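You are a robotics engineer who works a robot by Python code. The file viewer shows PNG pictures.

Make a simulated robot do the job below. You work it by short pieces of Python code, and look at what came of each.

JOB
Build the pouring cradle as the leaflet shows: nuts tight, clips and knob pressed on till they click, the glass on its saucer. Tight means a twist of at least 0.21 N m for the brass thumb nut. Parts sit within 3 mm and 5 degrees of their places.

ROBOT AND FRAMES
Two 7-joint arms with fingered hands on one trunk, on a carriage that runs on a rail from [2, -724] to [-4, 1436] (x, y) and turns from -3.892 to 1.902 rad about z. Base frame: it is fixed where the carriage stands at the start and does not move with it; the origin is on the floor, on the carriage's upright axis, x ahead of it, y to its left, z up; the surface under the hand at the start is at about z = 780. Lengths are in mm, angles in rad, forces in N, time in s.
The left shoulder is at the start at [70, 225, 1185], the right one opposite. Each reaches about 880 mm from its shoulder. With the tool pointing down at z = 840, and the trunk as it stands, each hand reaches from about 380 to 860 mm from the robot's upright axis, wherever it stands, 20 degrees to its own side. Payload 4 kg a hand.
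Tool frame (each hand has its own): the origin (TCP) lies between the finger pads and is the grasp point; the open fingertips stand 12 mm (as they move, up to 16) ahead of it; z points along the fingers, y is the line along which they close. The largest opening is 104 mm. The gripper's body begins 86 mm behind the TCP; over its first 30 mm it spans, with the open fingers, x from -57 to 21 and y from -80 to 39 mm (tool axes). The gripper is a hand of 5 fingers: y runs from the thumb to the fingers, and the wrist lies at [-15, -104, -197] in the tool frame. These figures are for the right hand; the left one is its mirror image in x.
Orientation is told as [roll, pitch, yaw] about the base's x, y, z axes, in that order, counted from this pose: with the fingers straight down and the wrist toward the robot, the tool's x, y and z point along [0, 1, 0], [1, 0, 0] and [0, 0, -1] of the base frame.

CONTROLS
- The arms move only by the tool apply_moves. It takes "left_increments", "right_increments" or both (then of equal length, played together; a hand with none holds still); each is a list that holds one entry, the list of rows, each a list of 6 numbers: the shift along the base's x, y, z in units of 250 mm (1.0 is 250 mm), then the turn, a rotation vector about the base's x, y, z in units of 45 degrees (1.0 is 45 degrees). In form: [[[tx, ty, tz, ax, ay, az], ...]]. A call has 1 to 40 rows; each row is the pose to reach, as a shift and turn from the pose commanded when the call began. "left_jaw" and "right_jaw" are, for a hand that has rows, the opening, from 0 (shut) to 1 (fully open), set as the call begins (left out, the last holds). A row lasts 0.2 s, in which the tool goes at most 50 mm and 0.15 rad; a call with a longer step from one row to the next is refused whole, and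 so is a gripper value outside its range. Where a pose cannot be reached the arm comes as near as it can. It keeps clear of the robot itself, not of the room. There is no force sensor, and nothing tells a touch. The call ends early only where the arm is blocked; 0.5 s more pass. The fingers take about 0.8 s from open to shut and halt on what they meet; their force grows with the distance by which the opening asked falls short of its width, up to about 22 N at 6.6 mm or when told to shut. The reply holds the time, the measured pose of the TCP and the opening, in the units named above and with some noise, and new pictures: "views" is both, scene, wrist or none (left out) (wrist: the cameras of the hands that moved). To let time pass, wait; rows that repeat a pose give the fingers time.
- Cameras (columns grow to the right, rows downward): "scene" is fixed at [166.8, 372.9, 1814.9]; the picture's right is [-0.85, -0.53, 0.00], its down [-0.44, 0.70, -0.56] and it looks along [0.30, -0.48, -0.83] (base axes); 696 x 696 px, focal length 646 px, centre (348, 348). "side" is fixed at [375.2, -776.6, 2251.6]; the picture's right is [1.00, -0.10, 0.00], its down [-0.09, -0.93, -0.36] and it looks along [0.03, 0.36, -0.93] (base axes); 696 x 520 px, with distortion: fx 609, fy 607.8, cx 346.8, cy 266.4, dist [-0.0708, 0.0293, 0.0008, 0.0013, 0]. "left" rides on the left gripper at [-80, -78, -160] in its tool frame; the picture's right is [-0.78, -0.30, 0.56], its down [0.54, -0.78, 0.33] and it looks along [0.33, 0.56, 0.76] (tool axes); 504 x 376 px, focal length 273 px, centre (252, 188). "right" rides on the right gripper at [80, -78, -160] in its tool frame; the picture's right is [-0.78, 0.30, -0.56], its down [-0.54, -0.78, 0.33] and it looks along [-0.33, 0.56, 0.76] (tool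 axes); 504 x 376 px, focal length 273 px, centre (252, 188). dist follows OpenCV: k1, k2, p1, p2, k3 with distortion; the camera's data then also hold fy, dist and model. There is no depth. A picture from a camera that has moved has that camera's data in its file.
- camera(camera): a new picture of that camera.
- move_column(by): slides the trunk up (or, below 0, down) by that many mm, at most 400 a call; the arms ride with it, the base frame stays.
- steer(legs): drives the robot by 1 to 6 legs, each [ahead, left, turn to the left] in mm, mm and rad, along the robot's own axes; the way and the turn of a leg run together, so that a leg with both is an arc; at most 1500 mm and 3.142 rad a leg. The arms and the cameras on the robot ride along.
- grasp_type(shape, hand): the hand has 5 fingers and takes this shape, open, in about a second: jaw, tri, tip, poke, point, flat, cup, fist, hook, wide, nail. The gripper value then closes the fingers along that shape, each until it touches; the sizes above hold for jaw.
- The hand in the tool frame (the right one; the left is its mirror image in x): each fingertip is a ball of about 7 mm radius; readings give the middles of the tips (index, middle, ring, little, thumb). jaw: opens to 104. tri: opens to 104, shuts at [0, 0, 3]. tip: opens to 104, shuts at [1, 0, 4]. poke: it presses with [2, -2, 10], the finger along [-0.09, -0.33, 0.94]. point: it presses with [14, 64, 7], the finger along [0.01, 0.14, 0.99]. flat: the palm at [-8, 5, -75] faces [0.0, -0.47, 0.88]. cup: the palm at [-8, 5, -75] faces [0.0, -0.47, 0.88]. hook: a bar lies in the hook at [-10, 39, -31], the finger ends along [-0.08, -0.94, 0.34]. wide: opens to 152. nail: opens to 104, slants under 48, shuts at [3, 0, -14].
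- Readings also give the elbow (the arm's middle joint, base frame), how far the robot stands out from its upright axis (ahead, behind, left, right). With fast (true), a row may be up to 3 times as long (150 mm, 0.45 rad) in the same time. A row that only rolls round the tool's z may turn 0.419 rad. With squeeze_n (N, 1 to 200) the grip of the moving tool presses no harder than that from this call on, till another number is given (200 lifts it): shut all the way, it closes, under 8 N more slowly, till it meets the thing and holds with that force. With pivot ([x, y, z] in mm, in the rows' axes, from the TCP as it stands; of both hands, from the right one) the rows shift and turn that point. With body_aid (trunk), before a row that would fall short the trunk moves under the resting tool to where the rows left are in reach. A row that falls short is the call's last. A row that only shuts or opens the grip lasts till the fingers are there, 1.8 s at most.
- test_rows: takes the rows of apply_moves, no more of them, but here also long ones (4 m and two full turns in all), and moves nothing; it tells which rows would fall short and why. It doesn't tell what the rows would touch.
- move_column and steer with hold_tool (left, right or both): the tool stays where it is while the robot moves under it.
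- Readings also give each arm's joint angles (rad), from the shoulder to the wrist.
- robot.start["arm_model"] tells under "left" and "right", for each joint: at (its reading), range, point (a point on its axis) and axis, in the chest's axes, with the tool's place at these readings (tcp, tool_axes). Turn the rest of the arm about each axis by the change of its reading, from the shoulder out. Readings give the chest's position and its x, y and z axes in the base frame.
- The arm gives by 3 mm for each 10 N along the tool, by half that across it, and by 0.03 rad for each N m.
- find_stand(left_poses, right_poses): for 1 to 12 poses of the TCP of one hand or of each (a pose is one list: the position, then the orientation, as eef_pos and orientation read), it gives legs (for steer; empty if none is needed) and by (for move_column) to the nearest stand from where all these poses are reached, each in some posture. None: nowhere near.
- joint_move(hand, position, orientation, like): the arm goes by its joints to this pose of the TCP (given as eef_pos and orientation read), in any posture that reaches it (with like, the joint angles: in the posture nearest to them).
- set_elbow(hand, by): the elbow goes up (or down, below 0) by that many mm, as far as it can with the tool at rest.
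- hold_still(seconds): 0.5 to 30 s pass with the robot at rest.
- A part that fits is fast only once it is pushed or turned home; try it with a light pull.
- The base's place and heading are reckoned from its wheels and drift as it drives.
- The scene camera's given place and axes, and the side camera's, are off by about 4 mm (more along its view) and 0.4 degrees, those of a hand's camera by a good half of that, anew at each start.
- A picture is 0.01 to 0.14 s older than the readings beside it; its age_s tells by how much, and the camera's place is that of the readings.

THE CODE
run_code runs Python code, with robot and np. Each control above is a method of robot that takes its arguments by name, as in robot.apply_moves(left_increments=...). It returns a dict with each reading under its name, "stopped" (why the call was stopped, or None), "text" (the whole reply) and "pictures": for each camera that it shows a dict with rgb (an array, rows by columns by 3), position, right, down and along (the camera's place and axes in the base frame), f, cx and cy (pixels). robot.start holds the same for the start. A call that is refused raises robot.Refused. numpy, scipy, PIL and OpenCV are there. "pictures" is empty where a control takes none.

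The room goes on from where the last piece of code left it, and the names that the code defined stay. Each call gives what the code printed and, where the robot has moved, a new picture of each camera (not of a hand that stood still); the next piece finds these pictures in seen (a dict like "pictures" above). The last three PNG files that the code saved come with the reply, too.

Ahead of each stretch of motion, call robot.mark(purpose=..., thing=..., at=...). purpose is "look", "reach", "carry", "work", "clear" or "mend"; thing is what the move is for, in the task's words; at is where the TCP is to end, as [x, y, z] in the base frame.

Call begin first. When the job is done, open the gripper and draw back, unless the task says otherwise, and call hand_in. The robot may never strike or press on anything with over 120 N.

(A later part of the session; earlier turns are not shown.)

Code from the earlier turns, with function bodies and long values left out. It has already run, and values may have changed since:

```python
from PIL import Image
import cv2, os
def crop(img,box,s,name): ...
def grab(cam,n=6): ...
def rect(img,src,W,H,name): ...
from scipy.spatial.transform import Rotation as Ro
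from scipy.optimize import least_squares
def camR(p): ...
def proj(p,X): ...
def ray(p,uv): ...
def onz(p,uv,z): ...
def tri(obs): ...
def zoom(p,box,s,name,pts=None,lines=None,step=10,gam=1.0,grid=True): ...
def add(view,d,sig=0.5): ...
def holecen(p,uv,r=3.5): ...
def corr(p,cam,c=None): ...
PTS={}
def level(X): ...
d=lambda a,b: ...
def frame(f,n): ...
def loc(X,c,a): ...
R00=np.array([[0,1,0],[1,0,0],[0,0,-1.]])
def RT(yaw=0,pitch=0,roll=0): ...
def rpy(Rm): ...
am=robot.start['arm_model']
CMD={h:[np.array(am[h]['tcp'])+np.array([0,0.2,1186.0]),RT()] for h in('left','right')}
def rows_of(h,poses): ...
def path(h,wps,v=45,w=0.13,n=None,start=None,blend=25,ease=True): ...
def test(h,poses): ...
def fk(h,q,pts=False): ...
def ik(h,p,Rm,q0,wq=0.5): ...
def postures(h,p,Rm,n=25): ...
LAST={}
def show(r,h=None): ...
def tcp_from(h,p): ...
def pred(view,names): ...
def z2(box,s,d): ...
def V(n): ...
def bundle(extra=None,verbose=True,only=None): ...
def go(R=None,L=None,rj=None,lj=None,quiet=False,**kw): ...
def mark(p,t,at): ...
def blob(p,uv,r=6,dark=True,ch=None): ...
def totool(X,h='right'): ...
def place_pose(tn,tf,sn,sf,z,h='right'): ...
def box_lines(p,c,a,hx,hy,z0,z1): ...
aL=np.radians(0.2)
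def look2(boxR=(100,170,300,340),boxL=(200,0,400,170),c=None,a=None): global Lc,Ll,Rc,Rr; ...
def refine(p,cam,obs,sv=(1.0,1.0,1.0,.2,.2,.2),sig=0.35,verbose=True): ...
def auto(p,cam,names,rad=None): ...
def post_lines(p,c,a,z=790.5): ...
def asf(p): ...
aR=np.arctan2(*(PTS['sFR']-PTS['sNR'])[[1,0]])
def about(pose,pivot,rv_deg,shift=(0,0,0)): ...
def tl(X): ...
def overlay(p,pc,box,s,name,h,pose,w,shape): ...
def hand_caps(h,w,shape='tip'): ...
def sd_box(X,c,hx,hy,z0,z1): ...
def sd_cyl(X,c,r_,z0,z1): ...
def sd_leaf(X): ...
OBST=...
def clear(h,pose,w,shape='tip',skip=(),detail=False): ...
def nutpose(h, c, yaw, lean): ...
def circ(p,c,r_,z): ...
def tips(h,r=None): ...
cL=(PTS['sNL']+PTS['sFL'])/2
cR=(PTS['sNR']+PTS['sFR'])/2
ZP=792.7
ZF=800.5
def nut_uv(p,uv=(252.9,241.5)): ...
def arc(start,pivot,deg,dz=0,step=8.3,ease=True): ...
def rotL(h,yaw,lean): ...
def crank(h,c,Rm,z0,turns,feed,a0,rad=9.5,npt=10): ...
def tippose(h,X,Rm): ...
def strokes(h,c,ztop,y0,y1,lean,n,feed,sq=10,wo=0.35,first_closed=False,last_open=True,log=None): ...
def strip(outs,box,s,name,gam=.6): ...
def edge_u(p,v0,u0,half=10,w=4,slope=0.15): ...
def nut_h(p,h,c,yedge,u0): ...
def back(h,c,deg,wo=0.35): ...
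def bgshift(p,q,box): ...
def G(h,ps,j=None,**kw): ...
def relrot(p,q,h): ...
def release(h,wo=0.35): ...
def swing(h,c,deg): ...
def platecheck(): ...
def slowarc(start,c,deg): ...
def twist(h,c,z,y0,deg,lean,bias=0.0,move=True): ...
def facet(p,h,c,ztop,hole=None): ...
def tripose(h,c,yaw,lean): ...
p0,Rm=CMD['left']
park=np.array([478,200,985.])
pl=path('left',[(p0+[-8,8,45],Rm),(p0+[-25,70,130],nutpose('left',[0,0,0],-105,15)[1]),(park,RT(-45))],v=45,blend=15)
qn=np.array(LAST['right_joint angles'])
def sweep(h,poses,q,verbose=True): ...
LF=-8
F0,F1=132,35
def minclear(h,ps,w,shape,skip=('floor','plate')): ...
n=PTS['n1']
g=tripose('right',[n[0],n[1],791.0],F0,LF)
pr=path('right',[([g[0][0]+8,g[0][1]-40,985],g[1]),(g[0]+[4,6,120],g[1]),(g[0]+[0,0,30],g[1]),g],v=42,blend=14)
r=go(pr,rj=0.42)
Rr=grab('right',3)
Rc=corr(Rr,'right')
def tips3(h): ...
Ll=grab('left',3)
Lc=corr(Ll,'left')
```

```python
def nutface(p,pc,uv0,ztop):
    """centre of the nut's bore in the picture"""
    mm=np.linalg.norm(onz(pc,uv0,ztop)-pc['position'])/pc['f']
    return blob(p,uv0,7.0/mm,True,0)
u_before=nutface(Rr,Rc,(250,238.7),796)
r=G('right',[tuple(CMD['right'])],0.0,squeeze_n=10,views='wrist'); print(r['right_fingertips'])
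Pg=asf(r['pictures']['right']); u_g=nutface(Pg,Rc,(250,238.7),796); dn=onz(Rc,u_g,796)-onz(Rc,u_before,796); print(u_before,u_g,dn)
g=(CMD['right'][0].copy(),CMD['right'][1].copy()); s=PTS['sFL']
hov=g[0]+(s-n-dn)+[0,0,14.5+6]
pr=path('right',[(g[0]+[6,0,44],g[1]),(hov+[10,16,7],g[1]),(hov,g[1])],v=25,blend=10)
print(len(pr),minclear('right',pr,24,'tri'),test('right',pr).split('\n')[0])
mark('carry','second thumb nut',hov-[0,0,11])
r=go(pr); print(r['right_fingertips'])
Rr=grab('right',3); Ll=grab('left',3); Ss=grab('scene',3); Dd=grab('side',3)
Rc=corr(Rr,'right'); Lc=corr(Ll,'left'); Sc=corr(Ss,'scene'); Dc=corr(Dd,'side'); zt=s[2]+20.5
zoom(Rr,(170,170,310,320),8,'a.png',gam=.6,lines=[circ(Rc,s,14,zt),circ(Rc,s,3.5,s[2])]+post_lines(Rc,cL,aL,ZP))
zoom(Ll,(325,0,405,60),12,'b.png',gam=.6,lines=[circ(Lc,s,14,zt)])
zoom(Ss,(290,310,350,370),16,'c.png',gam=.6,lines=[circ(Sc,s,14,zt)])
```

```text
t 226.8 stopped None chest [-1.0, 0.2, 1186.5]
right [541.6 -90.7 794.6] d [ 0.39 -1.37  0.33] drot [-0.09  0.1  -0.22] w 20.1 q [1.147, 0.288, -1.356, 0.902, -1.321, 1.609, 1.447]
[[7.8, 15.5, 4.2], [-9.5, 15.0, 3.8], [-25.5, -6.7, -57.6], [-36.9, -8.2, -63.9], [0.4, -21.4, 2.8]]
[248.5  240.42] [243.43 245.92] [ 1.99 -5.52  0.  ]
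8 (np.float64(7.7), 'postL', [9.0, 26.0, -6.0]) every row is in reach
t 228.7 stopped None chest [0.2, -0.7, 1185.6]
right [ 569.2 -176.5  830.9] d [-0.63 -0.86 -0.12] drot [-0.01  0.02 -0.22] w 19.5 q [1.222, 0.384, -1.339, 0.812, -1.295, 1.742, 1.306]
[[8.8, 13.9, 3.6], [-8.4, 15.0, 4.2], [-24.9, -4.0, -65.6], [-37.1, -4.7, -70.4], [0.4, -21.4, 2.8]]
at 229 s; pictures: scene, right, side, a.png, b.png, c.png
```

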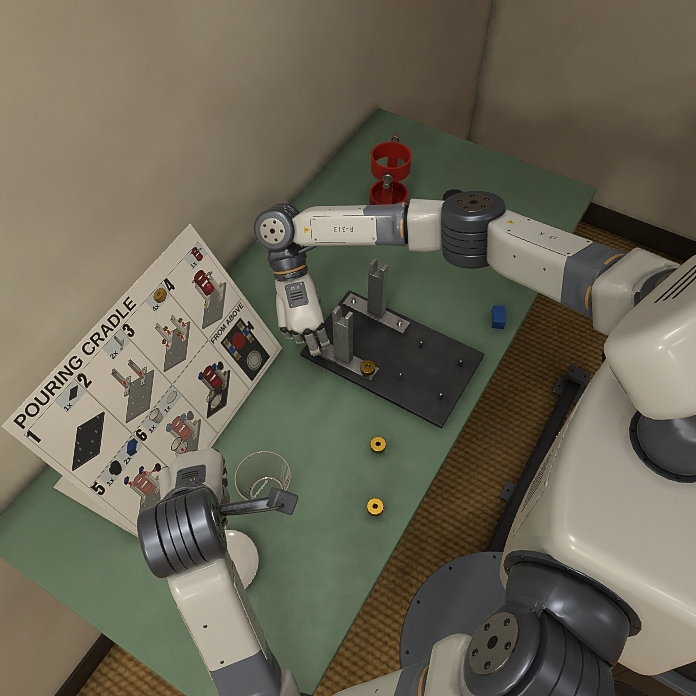

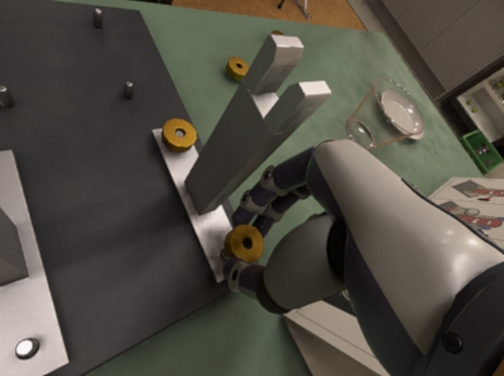

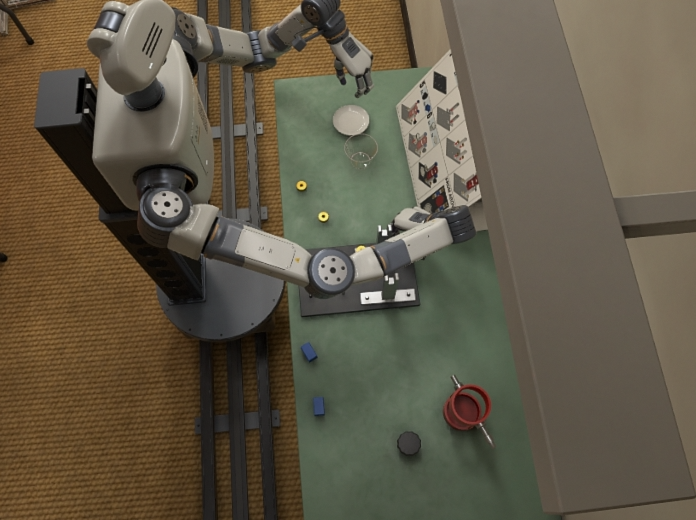

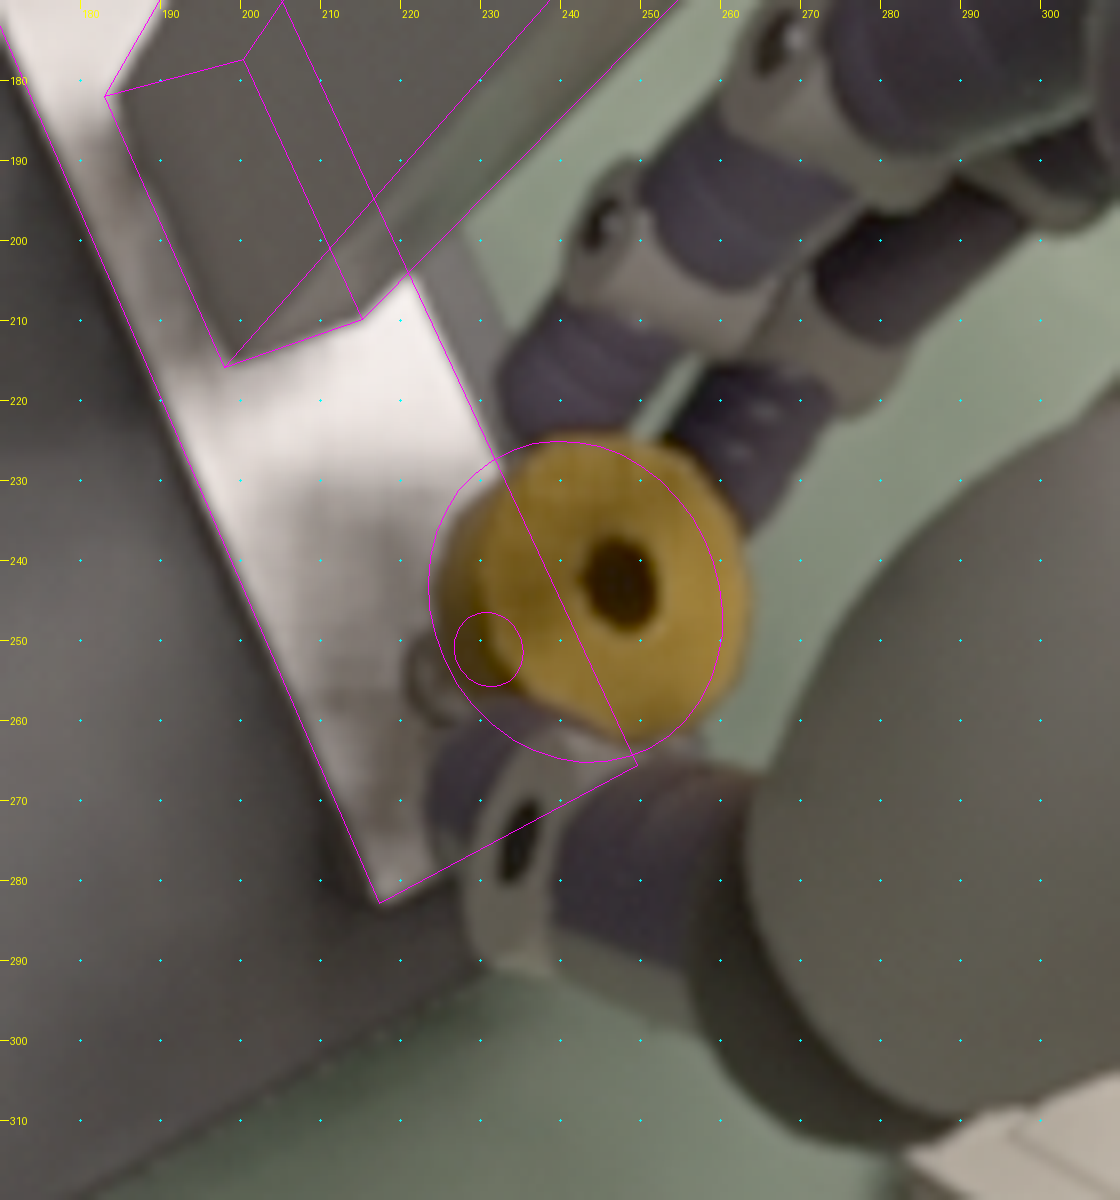

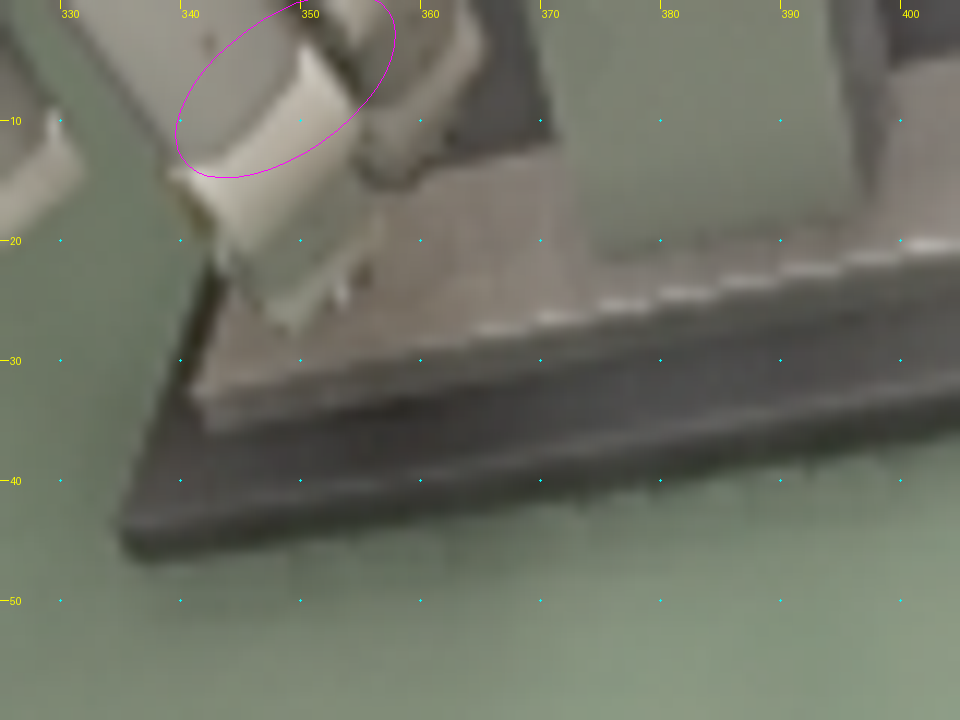

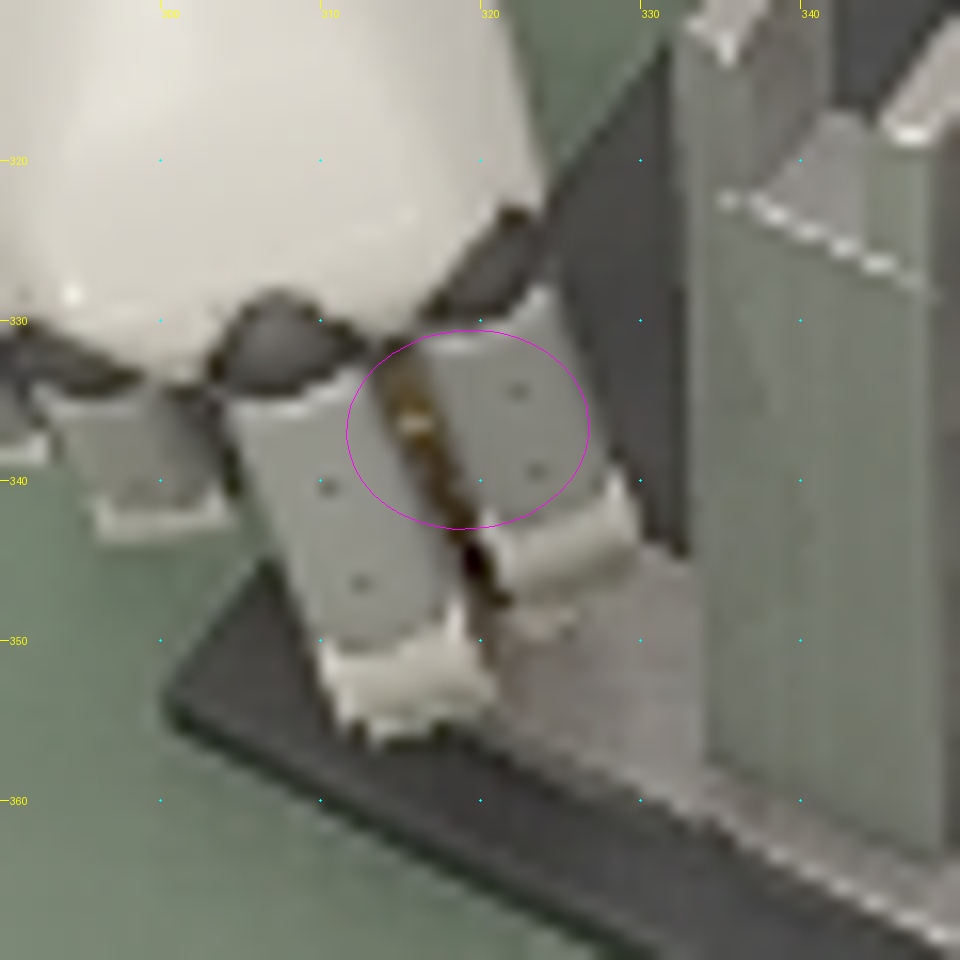

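```python
def nutlines(pc,top,rv=(0,0,0)):
    Q=Ro.from_rotvec(np.radians(rv)).as_matrix(); t=np.linspace(0,2*np.pi,41)
    return [proj(pc,np.array(top)+np.c_[r_*np.cos(t),r_*np.sin(t),0*t+z]@Q.T) for r_,z in((13.8,0),(13.8,-10.3),(4.1,0))]
Rc=refine(Rr,'right',[('sFR',(27,347.5)),(np.array([*PTS['sNL'][:2],815.0]),(179.8,134)),('pFL',(129.5,84.5))])
top=onz(Rc,(247.6,242.9),zt); print(top,top-s)
ims=[zoom(Pg,(215,210,280,275),10,None,gam=.6),zoom(Rr,(215,210,280,275),10,None,gam=.6)]
o_=Image.new('RGB',(1300,650)); o_.paste(ims[0],(0,0)); o_.paste(ims[1],(650,0)); o_.save('a.png')
zoom(Rr,(215,210,280,275),14,'b.png',gam=.6,lines=nutlines(Rc,top))
zoom(Rr,(0,70,240,376),4,'c.png',gam=.6,lines=post_lines(Rc,cL,aL,ZP)+post_lines(Rc,cR,aR,ZP),pts=proj(Rc,[PTS['sFR'],[*PTS['sNL'][:2],815.0],PTS['pFL']]),step=20)
```

```text
refine right [-0.54 -0.36 -0.89  0.13  0.01 -0.08] res 0.37232550353797933
[ 571.19 -177.29  832.82] [ 0.38  3.43 20.5 ]
at 229 s; pictures: a.png, b.png, c.png
```

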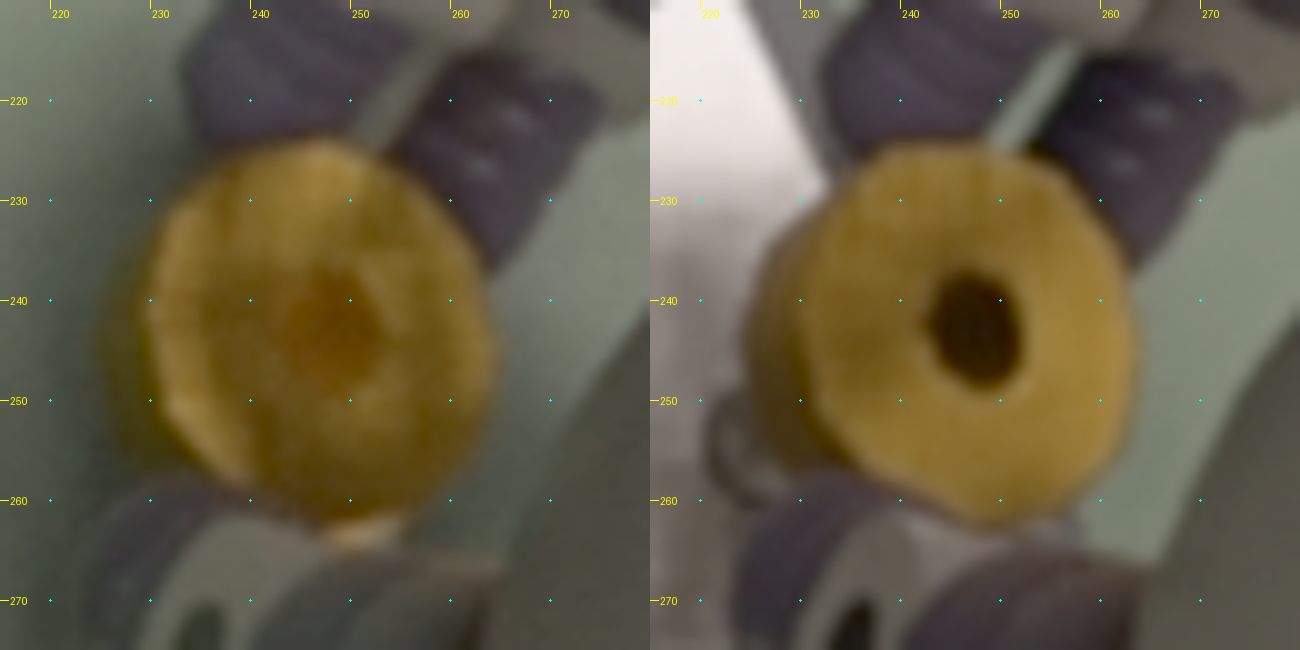

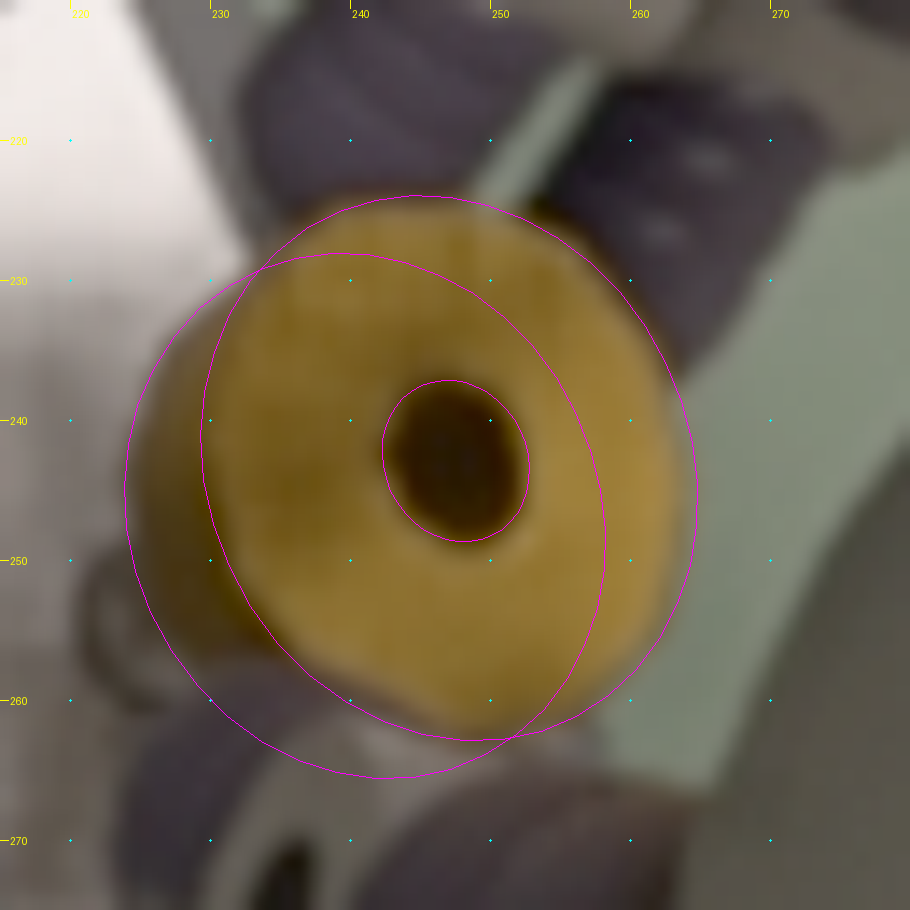

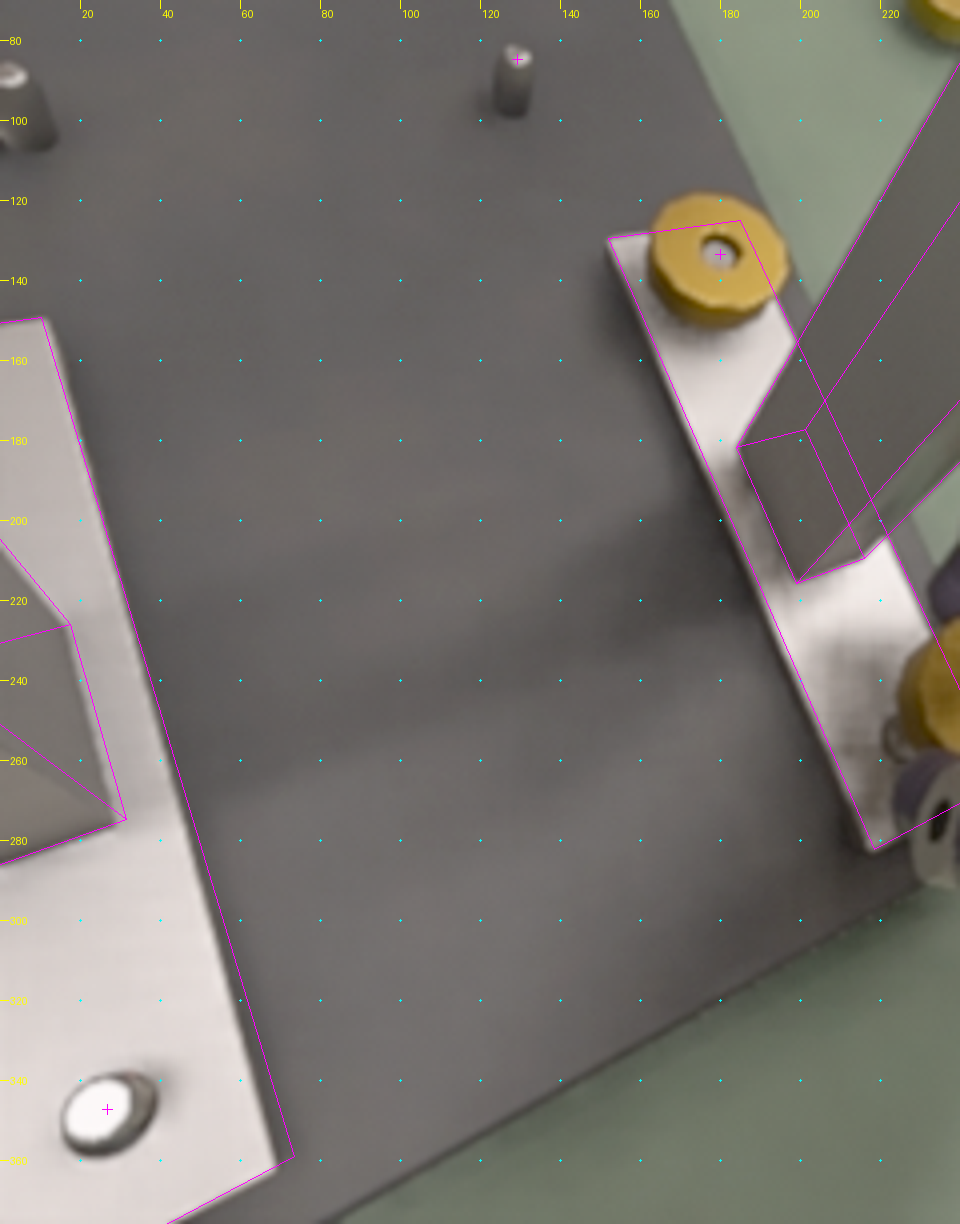

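```python
Rc=refine(Rr,'right',[('sFR',(24.7,347.5)),(np.array([*PTS['sNL'][:2],815.0]),(179.6,133.2)),('pFL',(129.3,83.5)),(np.array([cL[0]+68.3,cL[1]-15.0,ZF]),(217.3,283.2))])
top=onz(Rc,(247.3,243.0),zt); off=(s-top)*[1,1,0]; print(top,off)
h0=(CMD['right'][0].copy(),CMD['right'][1].copy())
r=go(path('right',[(h0[0]+off+[0,0,-3],h0[1]),(h0[0]+off+[0,0,-13],h0[1])],v=3.5,blend=1)); print(r['right_fingertips'])
Rr=grab('right',3); Rc=corr(Rr,'right')
zoom(Rr,(190,190,290,300),10,'a.png',gam=.6,lines=nutlines(Rc,[s[0],s[1],820.8])+post_lines(Rc,cL,aL,ZP)[:1])
print(CMD['right'][0]-tripose('right',[s[0],s[1],815],F0,LF)[0])
```

```text
refine right [-0.36 -0.58 -0.08  0.17  0.01  0.19] res 0.5962252229166438
[ 571.1  -177.03  832.82] [-0.3 -3.7 -0. ]
t 230.2 stopped None chest [0.1, -0.3, 1185.7]
right [ 569.5 -178.6  819.4] d [-0.03  0.74  1.38] drot [-0.09  0.1  -0.22] w 19.9 q [1.206, 0.377, -1.344, 0.784, -1.304, 1.73, 1.278]
[[8.8, 13.9, 3.6], [-9.5, 15.2, 3.8], [-24.9, -4.0, -65.6], [-37.1, -4.7, -70.4], [0.4, -21.4, 2.8]]
[-2.29  1.82 -0.25]
at 230 s; pictures: scene, right, side, a.png
```

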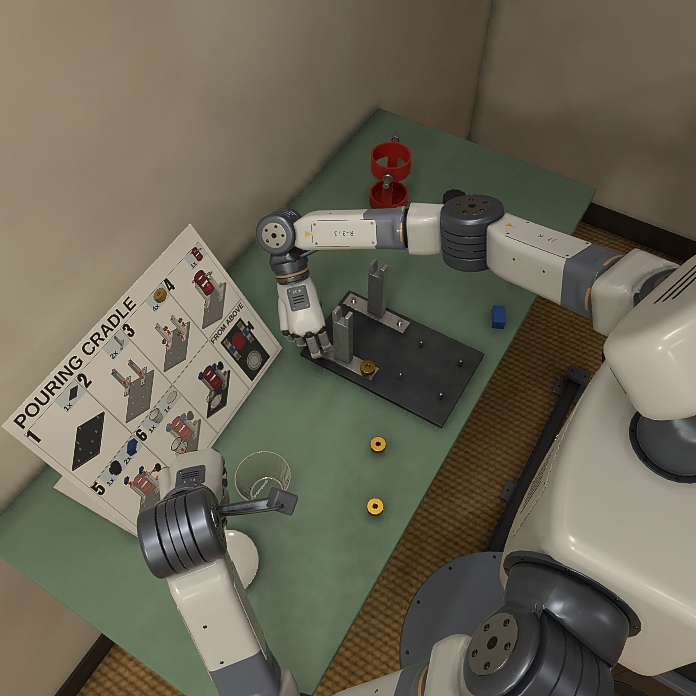

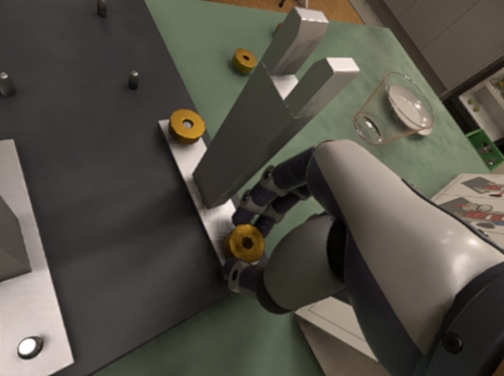

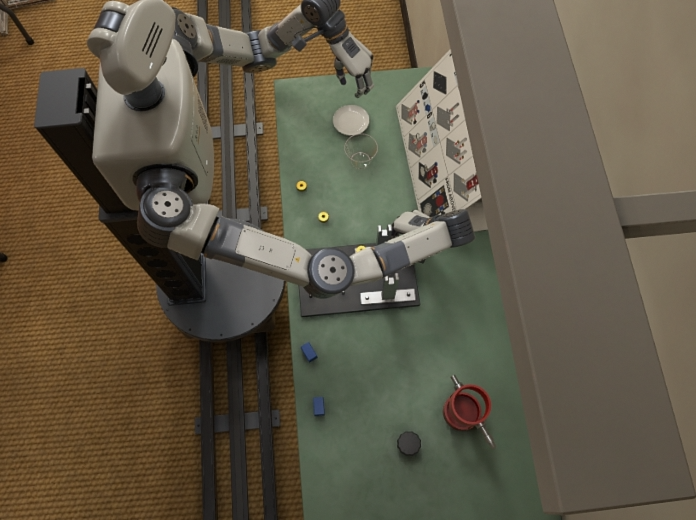

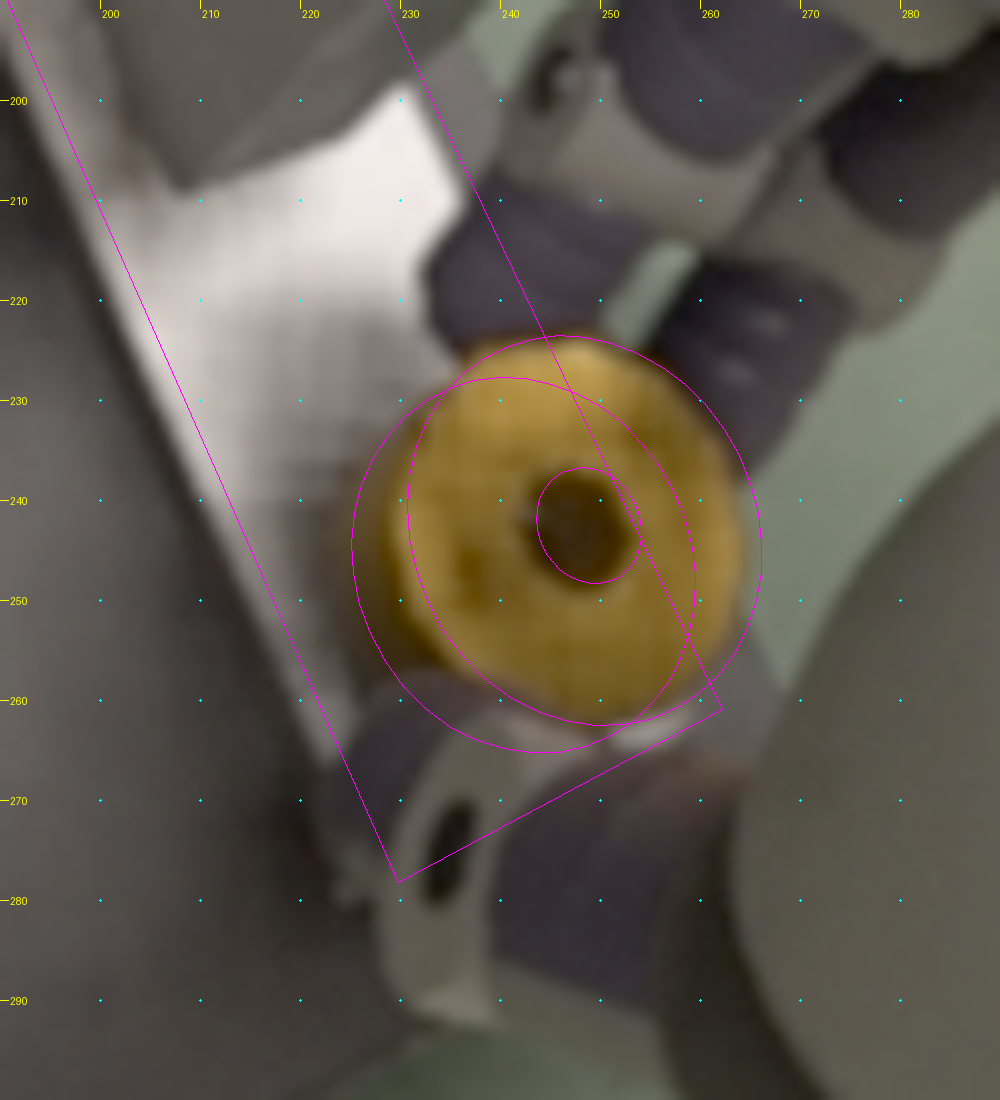

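```python
def tripose(h,c,yaw,lean):
    Rm=nutpose(h,c,yaw,lean)[1]; return np.array(c,float)-Rm@np.array([0,0.0,3.3]),Rm
def cycle(h,c,z,y0,y1,lean,feed,posef,sq=10,wo=0.32,views='wrist'):
    """open, swing back to y0, close, turn to y1"""
    a=posef(h,[c[0],c[1],z],y0,lean)
    cur=CMD[h]; deg=np.degrees(Ro.from_matrix(a[1]@cur[1].T).as_rotvec()[2])
    bk=arc(cur,[c[0],c[1],0],deg,0); err=a[0]-bk[-1][0]; bk=[(p+err*min(1,(i+1)/4),Rm) for i,(p,Rm) in enumerate(bk)]
    r=G(h,[tuple(cur)]+bk,wo,quiet=True)
    if r['stopped']: return None
    d0=np.array(r[h+'_eef_pos'])-CMD[h][0]
    r=G(h,[tuple(CMD[h])]+arc(a,[c[0],c[1],0],y1-y0,-feed),0.0,squeeze_n=sq,views=views,quiet=True)
    Rm=Ro.from_euler('xyz',r[h+'_orientation']).as_matrix()@R00
    print('t',r['t'],'d0',d0.round(1),'w',r[h+'_width'],'d',(np.array(r[h+'_eef_pos'])-CMD[h][0]).round(1),'rz %.2f'%np.degrees(Ro.from_matrix(Rm@CMD[h][1].T).as_rotvec())[2],'tips',[r[h+'_fingertips'][i] for i in(0,1,4)])
    if r['stopped']: return None
    return asf(r['pictures'][h]),r
cs=s[:2].copy()
ps=arc(CMD['right'],[*cs,0],F1-F0,-0.2)
mark('work','second thumb nut',ps[-1][0])
r=go(ps,views='wrist'); o=[(asf(r['pictures']['right']),r)]
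zt=820.5
for i in range(2):
    o.append(cycle('right',cs,zt-5.2,F0,F1,LF,0.32,tripose)); zt-=0.32
strip(o,(215,205,285,285),6,'a.png')
Ll=grab('left',3); Lc=corr(Ll,'left'); zoom(Ll,(325,0,445,60),10,'b.png',gam=.6,lines=[circ(Lc,s,14,zt)])
```

```text
t 234.0 stopped None chest [-1.4, -0.2, 1184.1]
right [ 571.8 -178.9  818.1] d [-0.54  0.73  0.28] drot [-0.02 -0.23  0.12] w 19.1 q [0.483, 0.543, -0.433, 1.656, -2.22, 1.246, 3.005]
t 241.4 d0 [ 0.1  0.8 -0.7] w 20.4 d [0.4 0.2 1.6] rz -0.11 tips [[9.3, 16.3, 3.9], [-8.2, 17.7, 2.9], [-0.6, -19.0, 3.2]]
t 249.3 d0 [-1.  -0.8 -0.2] w 19.8 d [-1.2 -0.6 -0.2] rz -0.05 tips [[8.5, 16.0, 3.9], [-8.4, 16.8, 4.0], [-0.3, -19.0, 2.9]]
at 249 s; pictures: scene, right, side, a.png, b.png
```

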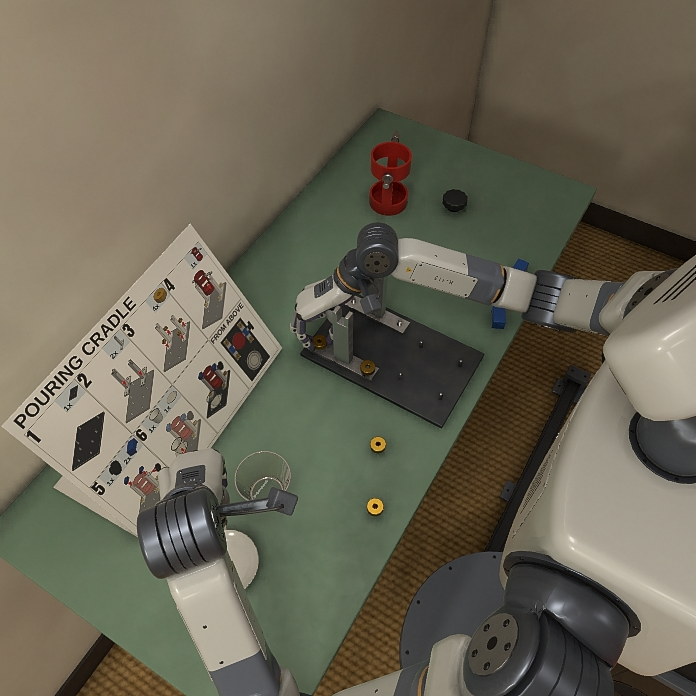

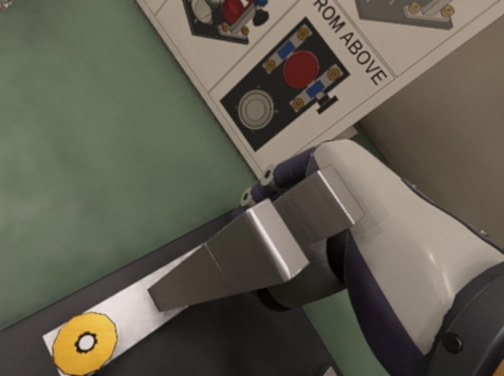

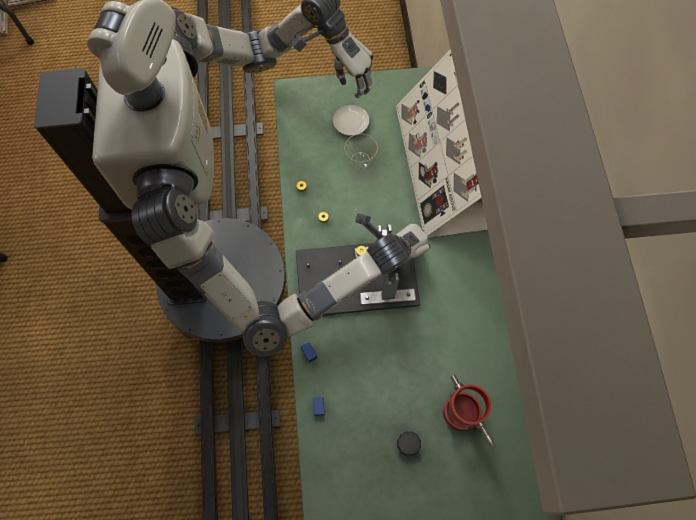

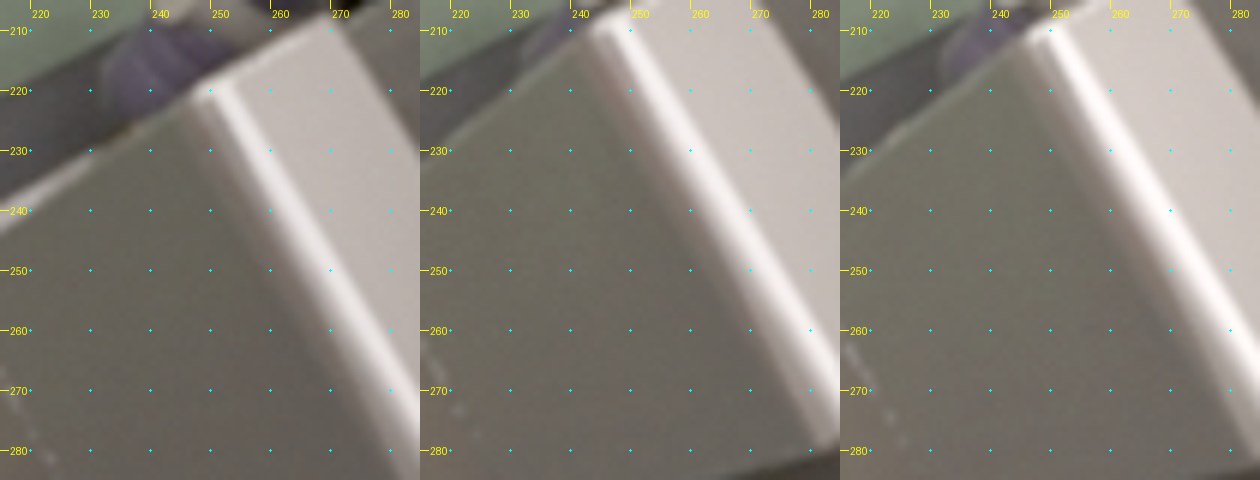

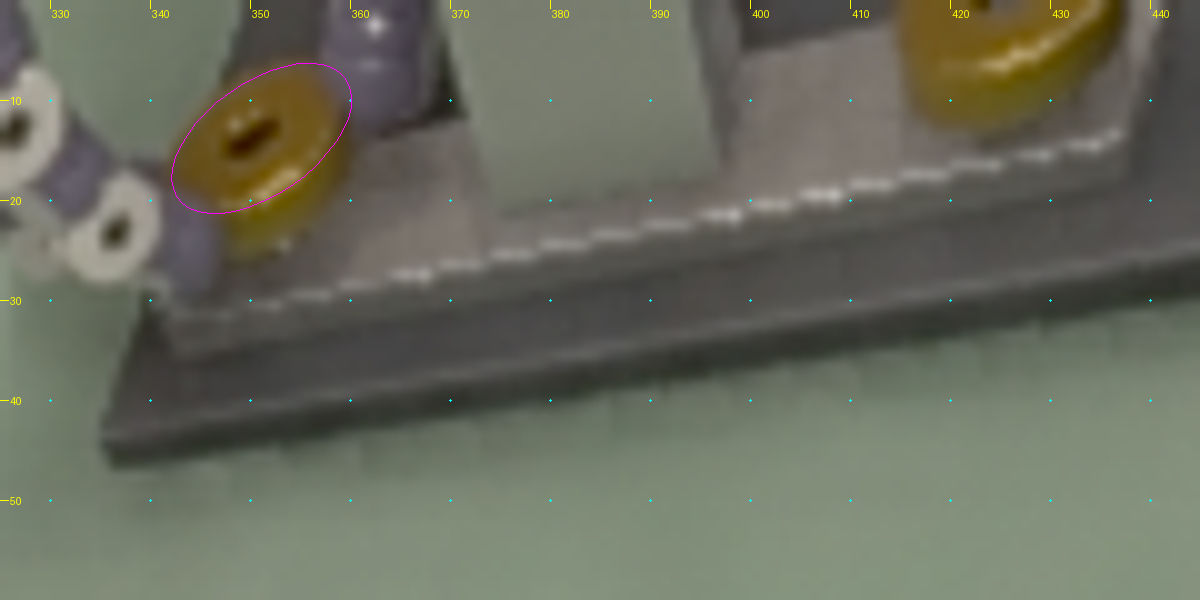

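```python
def hL(uv0=(350,14)):
    p=grab('left',2); pc=corr(p,'left'); u=blob(p,uv0,4.5,True,0); ref_=bgshift(Lref,p,(372,14,412,45)); u=u-ref_
    pc=corr(Lref,'left'); d=ray(pc,u); t=((cs-pc['position'][:2])@d[:2])/(d[:2]@d[:2]); return u.round(2),round(pc['position'][2]+t*d[2],2)
Lref=Ll; print(hL())
for i in range(11):
    x=cycle('right',cs,zt-5.2,F0,F1,LF,0.32,tripose,views='none' if False else 'wrist'); zt-=0.32
    if x is None: break
    print('   ',hL((350.3,14.5+0.15*i)))
Ll=grab('left',3); Lc=corr(Ll,'left'); zoom(Ll,(325,0,445,60),10,'b.png',gam=.6,lines=[circ(Lc,s,14,zt)]); print(zt)
```

```text
(array([350.22,  14.02]), np.float64(820.32))
t 257.1 d0 [-1.  -0.2 -0.3] w 20.3 d [-0.7  0.6 -0.3] rz -0.22 tips [[10.5, 15.6, 3.8], [-8.8, 16.7, 4.2], [1.1, -18.8, 3.1]]
    (array([349.58,  14.34]), np.float64(820.42))
t 264.7 d0 [-0.4  0.6 -1.6] w 19.5 d [-1.  -0.2  0.2] rz -0.11 tips [[8.6, 15.4, 4.0], [-8.6, 15.9, 3.1], [0.5, -19.0, 4.0]]
    (array([350.31,  14.45]), np.float64(819.55))
t 272.4 d0 [-0.1  1.3 -1.1] w 21.9 d [-0.3  0.2  0.1] rz -0.28 tips [[8.8, 15.6, 3.6], [-9.6, 16.0, 3.7], [0.5, -20.1, 1.9]]
    (array([350.37,  14.5 ]), np.float64(819.41))
t 279.6 d0 [-0.3 -0.8 -0.3] w 21.9 d [-0.1  0.6  0.6] rz -0.05 tips [[8.7, 15.6, 3.7], [-8.7, 17.1, 2.6], [-0.7, -18.8, 1.3]]
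    (array([349.74,  15.02]), np.float64(819.17))
t 287.4 d0 [-0.4  0.9 -0.8] w 20.0 d [-0.3  1.1 -0. ] rz 0.07 tips [[8.9, 16.4, 3.5], [-8.4, 16.3, 2.5], [-1.2, -19.5, 3.1]]
    (array([350.35,  14.97]), np.float64(818.66))
t 295.1 d0 [-0.4 -1.7  0.7] w 20.6 d [-1.1 -0.6  0.8] rz -0.05 tips [[9.1, 17.8, 3.5], [-8.9, 16.4, 2.5], [0.2, -18.1, 3.6]]
    (array([350.67,  15.05]), np.float64(818.23))
t 303.1 d0 [ 0.1 -0.3  0.4] w 19.5 d [-1.2 -0.5  0.2] rz -0.22 tips [[9.4, 15.9, 3.9], [-8.4, 16.8, 4.0], [-0.9, -18.9, 3.4]]
    (array([350.58,  15.25]), np.float64(817.99))
t 310.9 d0 [ 0.7 -1.  -0.2] w 21.7 d [-0.1 -1.2 -0.7] rz -0.16 tips [[8.9, 17.7, 4.8], [-9.9, 16.7, 3.2], [0.6, -19.5, 3.3]]
    (array([350.52,  15.22]), np.float64(818.09))
t 319.0 d0 [-0.1 -0.4  0.7] w 20.5 d [ 0.2 -0.9  0.6] rz 0.01 tips [[8.9, 17.4, 4.3], [-9.5, 17.1, 4.0], [-0.1, -18.5, 2.8]]
    (array([350.53,  15.38]), np.float64(817.83))
t 326.6 d0 [ 0.3 -0.1 -0.1] w 20.9 d [-0.2 -0.1  0.5] rz 0.01 tips [[9.3, 17.4, 4.0], [-8.8, 17.3, 3.5], [-1.3, -18.6, 3.0]]
    (array([350.71,  15.7 ]), np.float64(817.12))
t 334.3 d0 [ 1.1 -0.6  0.8] w 20.4 d [-0.5 -0.4  1.2] rz -0.11 tips [[8.9, 16.9, 4.1], [-8.5, 16.2, 3.8], [-0.9, -19.7, 3.2]]
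    (array([349.91,  16.09]), np.float64(817.27))
816.3399999999993
at 334 s; pictures: scene, side, b.png
```

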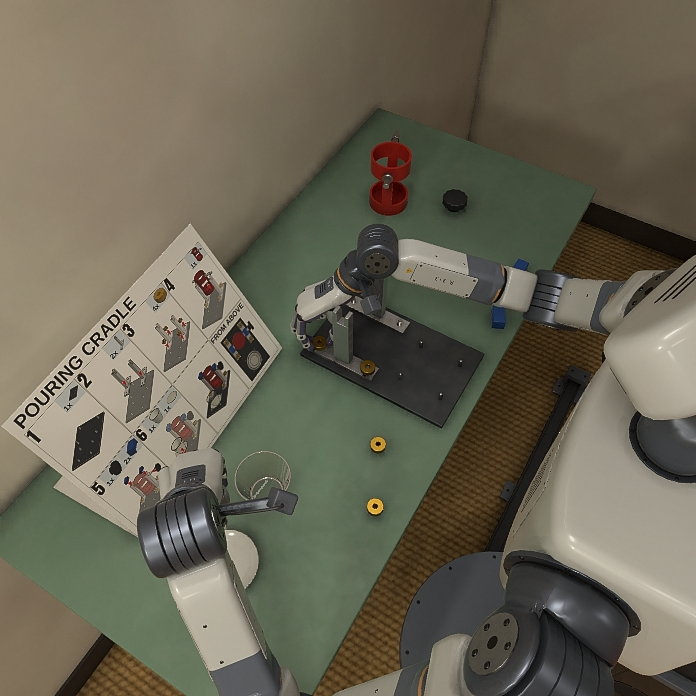

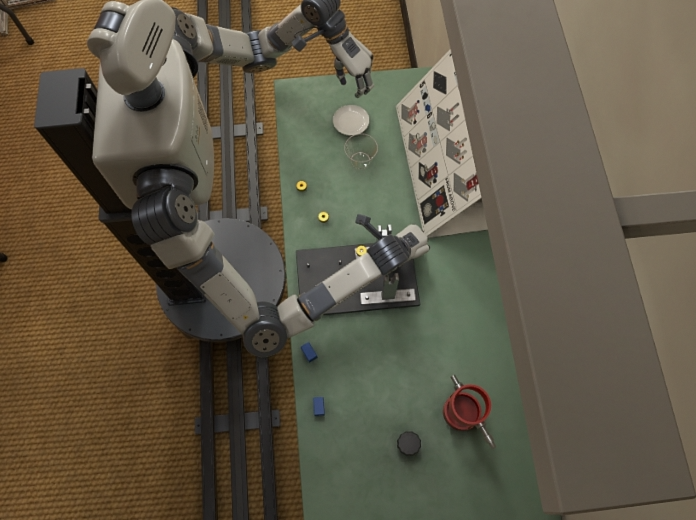

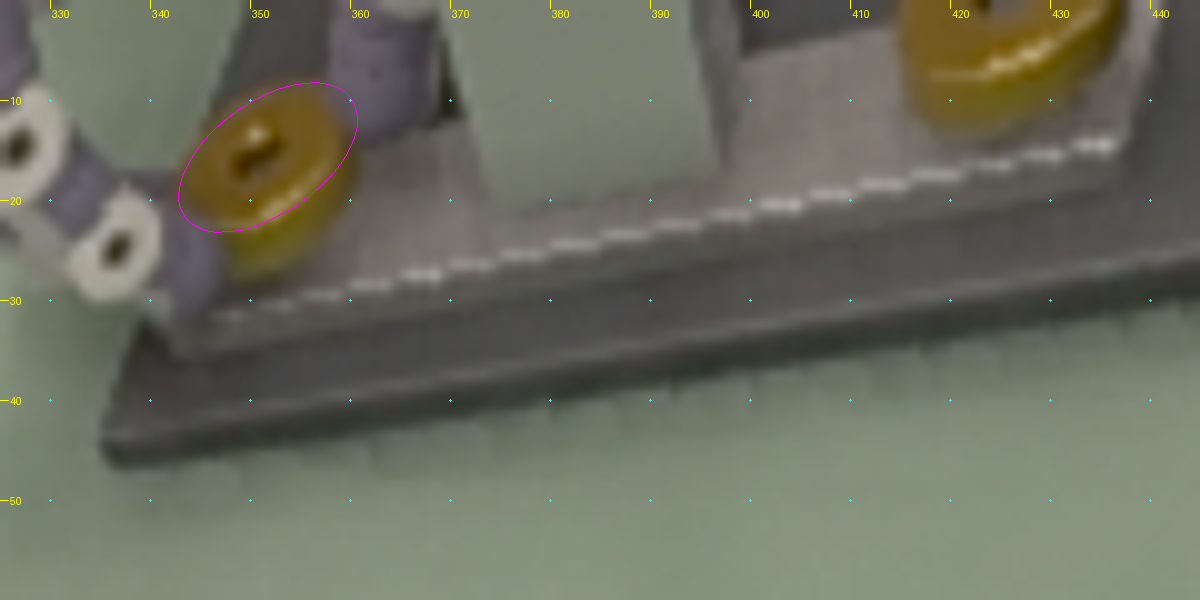

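```python
def depth_pt(pc,u):
    d=ray(pc,u); o_=pc['position']; ts=np.arange(25,1300,2.0); X=o_+ts[:,None]*d
    f=np.minimum.reduce([OBST[k](X) for k in('postL','postR','leaf','floor','plate')]+[850-X[:,0]]); k=np.argmax(f<1.0) if (f<1.0).any() else len(ts)-1
    return X[k]
OBST['plate']=lambda X:sd_box(X,(449,-243),150,90,779,ZP)
def relrot(p,q,h):
    a=p['rgb'].mean(2).astype(np.uint8); b=q['rgb'].mean(2).astype(np.uint8)
    mask=np.full(a.shape,255,np.uint8)
    poly=np.array([[0,235],[140,125],[200,125],[280,195],[300,260],[295,320],[190,330],[140,376],[0,376]])
    if h=='right': poly[:,0]=504-poly[:,0]
    cv2.fillPoly(mask,[poly.astype(np.int32)],0)
    f=cv2.goodFeaturesToTrack(cv2.GaussianBlur(a,(0,0),1),150,0.03,6,mask=mask)
    g,st,er=cv2.calcOpticalFlowPyrLK(a,b,f,None,winSize=(17,17),maxLevel=2)
    f=f[st[:,0]==1,0]+.5; g=g[st[:,0]==1,0]+.5
    pc=corr(p,h); X=np.array([depth_pt(pc,u) for u in f]); k=np.linalg.norm(X-pc['position'],axis=1)>130; X=X[k]; g=g[k]; c=CMD[h][0]
    def res(e):
        Q=Ro.from_rotvec(np.radians(e[3:])).as_matrix(); q_=dict(pc); q_['position']=c+Q@(pc['position']-c)+e[:3]
        for k in('right','down','along'): q_[k]=Q@pc[k]
        return np.r_[((proj(q_,X)-g)/0.1).ravel(),e[:3]/3.0,e[3:]/1.0]
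    s_=least_squares(res,np.zeros(6),loss='soft_l1'); s_=least_squares(res,s_.x,loss='cauchy'); return s_.x
def release(h,wo=0.33):
    p=grab(h,3); r0=dict(LAST); r=G(h,[tuple(CMD[h])],wo,quiet=True); q=grab(h,3); e=relrot(p,q,h)
    R0_,R1_=[Ro.from_euler('xyz',x[h+'_orientation']).as_matrix() for x in(r0,r)]; er=np.degrees(Ro.from_matrix(R1_@R0_.T).as_rotvec())
    ec=np.degrees(Ro.from_matrix(camR(q).T@camR(p)).as_rotvec())
    print('  spring-back',e,'-> twist %.2f Nm'%(-np.radians(e[5])/0.03),'| readings',er,'cam',ec); return p,q,e
def cycle2(h,c,z,y0,y1,lean,feed,posef):
    """from open: swing back, close fully, turn, ending slowly; then release and measure"""
    a=posef(h,[c[0],c[1],z],y0,lean); cur=CMD[h]; deg=np.degrees(Ro.from_matrix(a[1]@cur[1].T).as_rotvec()[2])
    bk=arc(cur,[c[0],c[1],0],deg,0); err=a[0]-bk[-1][0]; bk=[(p+err*min(1,(i+1)/4),Rm) for i,(p,Rm) in enumerate(bk)]
    G(h,bk,quiet=True); b=grab(h,2)
    ps=arc(a,[c[0],c[1],0],y1-y0+1.5,-feed); ps.append(about(ps[-1],[c[0],c[1],0],[0,0,-1.5]))
    r=G(h,[tuple(CMD[h])]+ps,0.0,squeeze_n=200,quiet=True)
    print('t',r['t'],'w',r[h+'_width'],'d',(np.array(r[h+'_eef_pos'])-CMD[h][0]).round(1),'tips',[r[h+'_fingertips'][i] for i in(0,1,4)])
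    return (b,)+release(h)
p,q,e=release('right'); bs=[]
for i in range(4):
    b,p,q,e=cycle2('right',cs,max(zt,815)-5.2,F0,F1,LF,0.25,tripose); zt-=0.32; bs.append((b,0)); print('   ',hL((350.5,16.2)))
    if abs(e[5])>0.25 or np.hypot(e[0],e[1])>2.5: break
strip(bs,(215,205,285,285),5,'a.png')
```

```text
spring-back [ 0.21  0.43 -0.46 -0.2   0.09  0.19] -> twist -0.11 Nm | readings [-0.02  0.13 -0.06] cam [-0.17  0.06  0.24]
t 342.7 w 18.7 d [-0.7 -0.1  0.9] tips [[8.9, 14.2, 4.1], [-10.2, 15.8, 2.8], [-0.6, -18.5, 2.4]]
  spring-back [ 0.53 -0.13 -0.19 -0.04  0.01 -0.09] -> twist 0.05 Nm | readings [-0.03  0.05 -0.11] cam [-0.03  0.01 -0.04]
    (array([350.51,  15.93]), np.float64(816.95))
t 351.0 w 18.2 d [ 0.   0.2 -0.2] tips [[9.7, 14.7, 4.3], [-9.2, 16.7, 3.5], [0.7, -18.9, 2.2]]
  spring-back [ 0.17  0.06 -0.09 -0.06  0.04 -0.03] -> twist 0.02 Nm | readings [-0.16  0.03 -0.  ] cam [-0.05  0.04  0.05]
    (array([350.71,  16.12]), np.float64(816.44))
t 359.6 w 17.0 d [ 2.7 -5.7 -1.5] tips [[7.7, 17.8, 4.5], [-8.9, 10.0, 2.2], [-3.2, -16.6, 1.9]]
  spring-back [-4.34  5.49 -0.02 -0.07  0.42  0.11] -> twist -0.06 Nm | readings [-0.1   0.35  0.23] cam [0.05 0.34 0.3 ]
    (array([350.4 ,  16.37]), np.float64(816.32))
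at 361 s; pictures: scene, right, side, a.png
```

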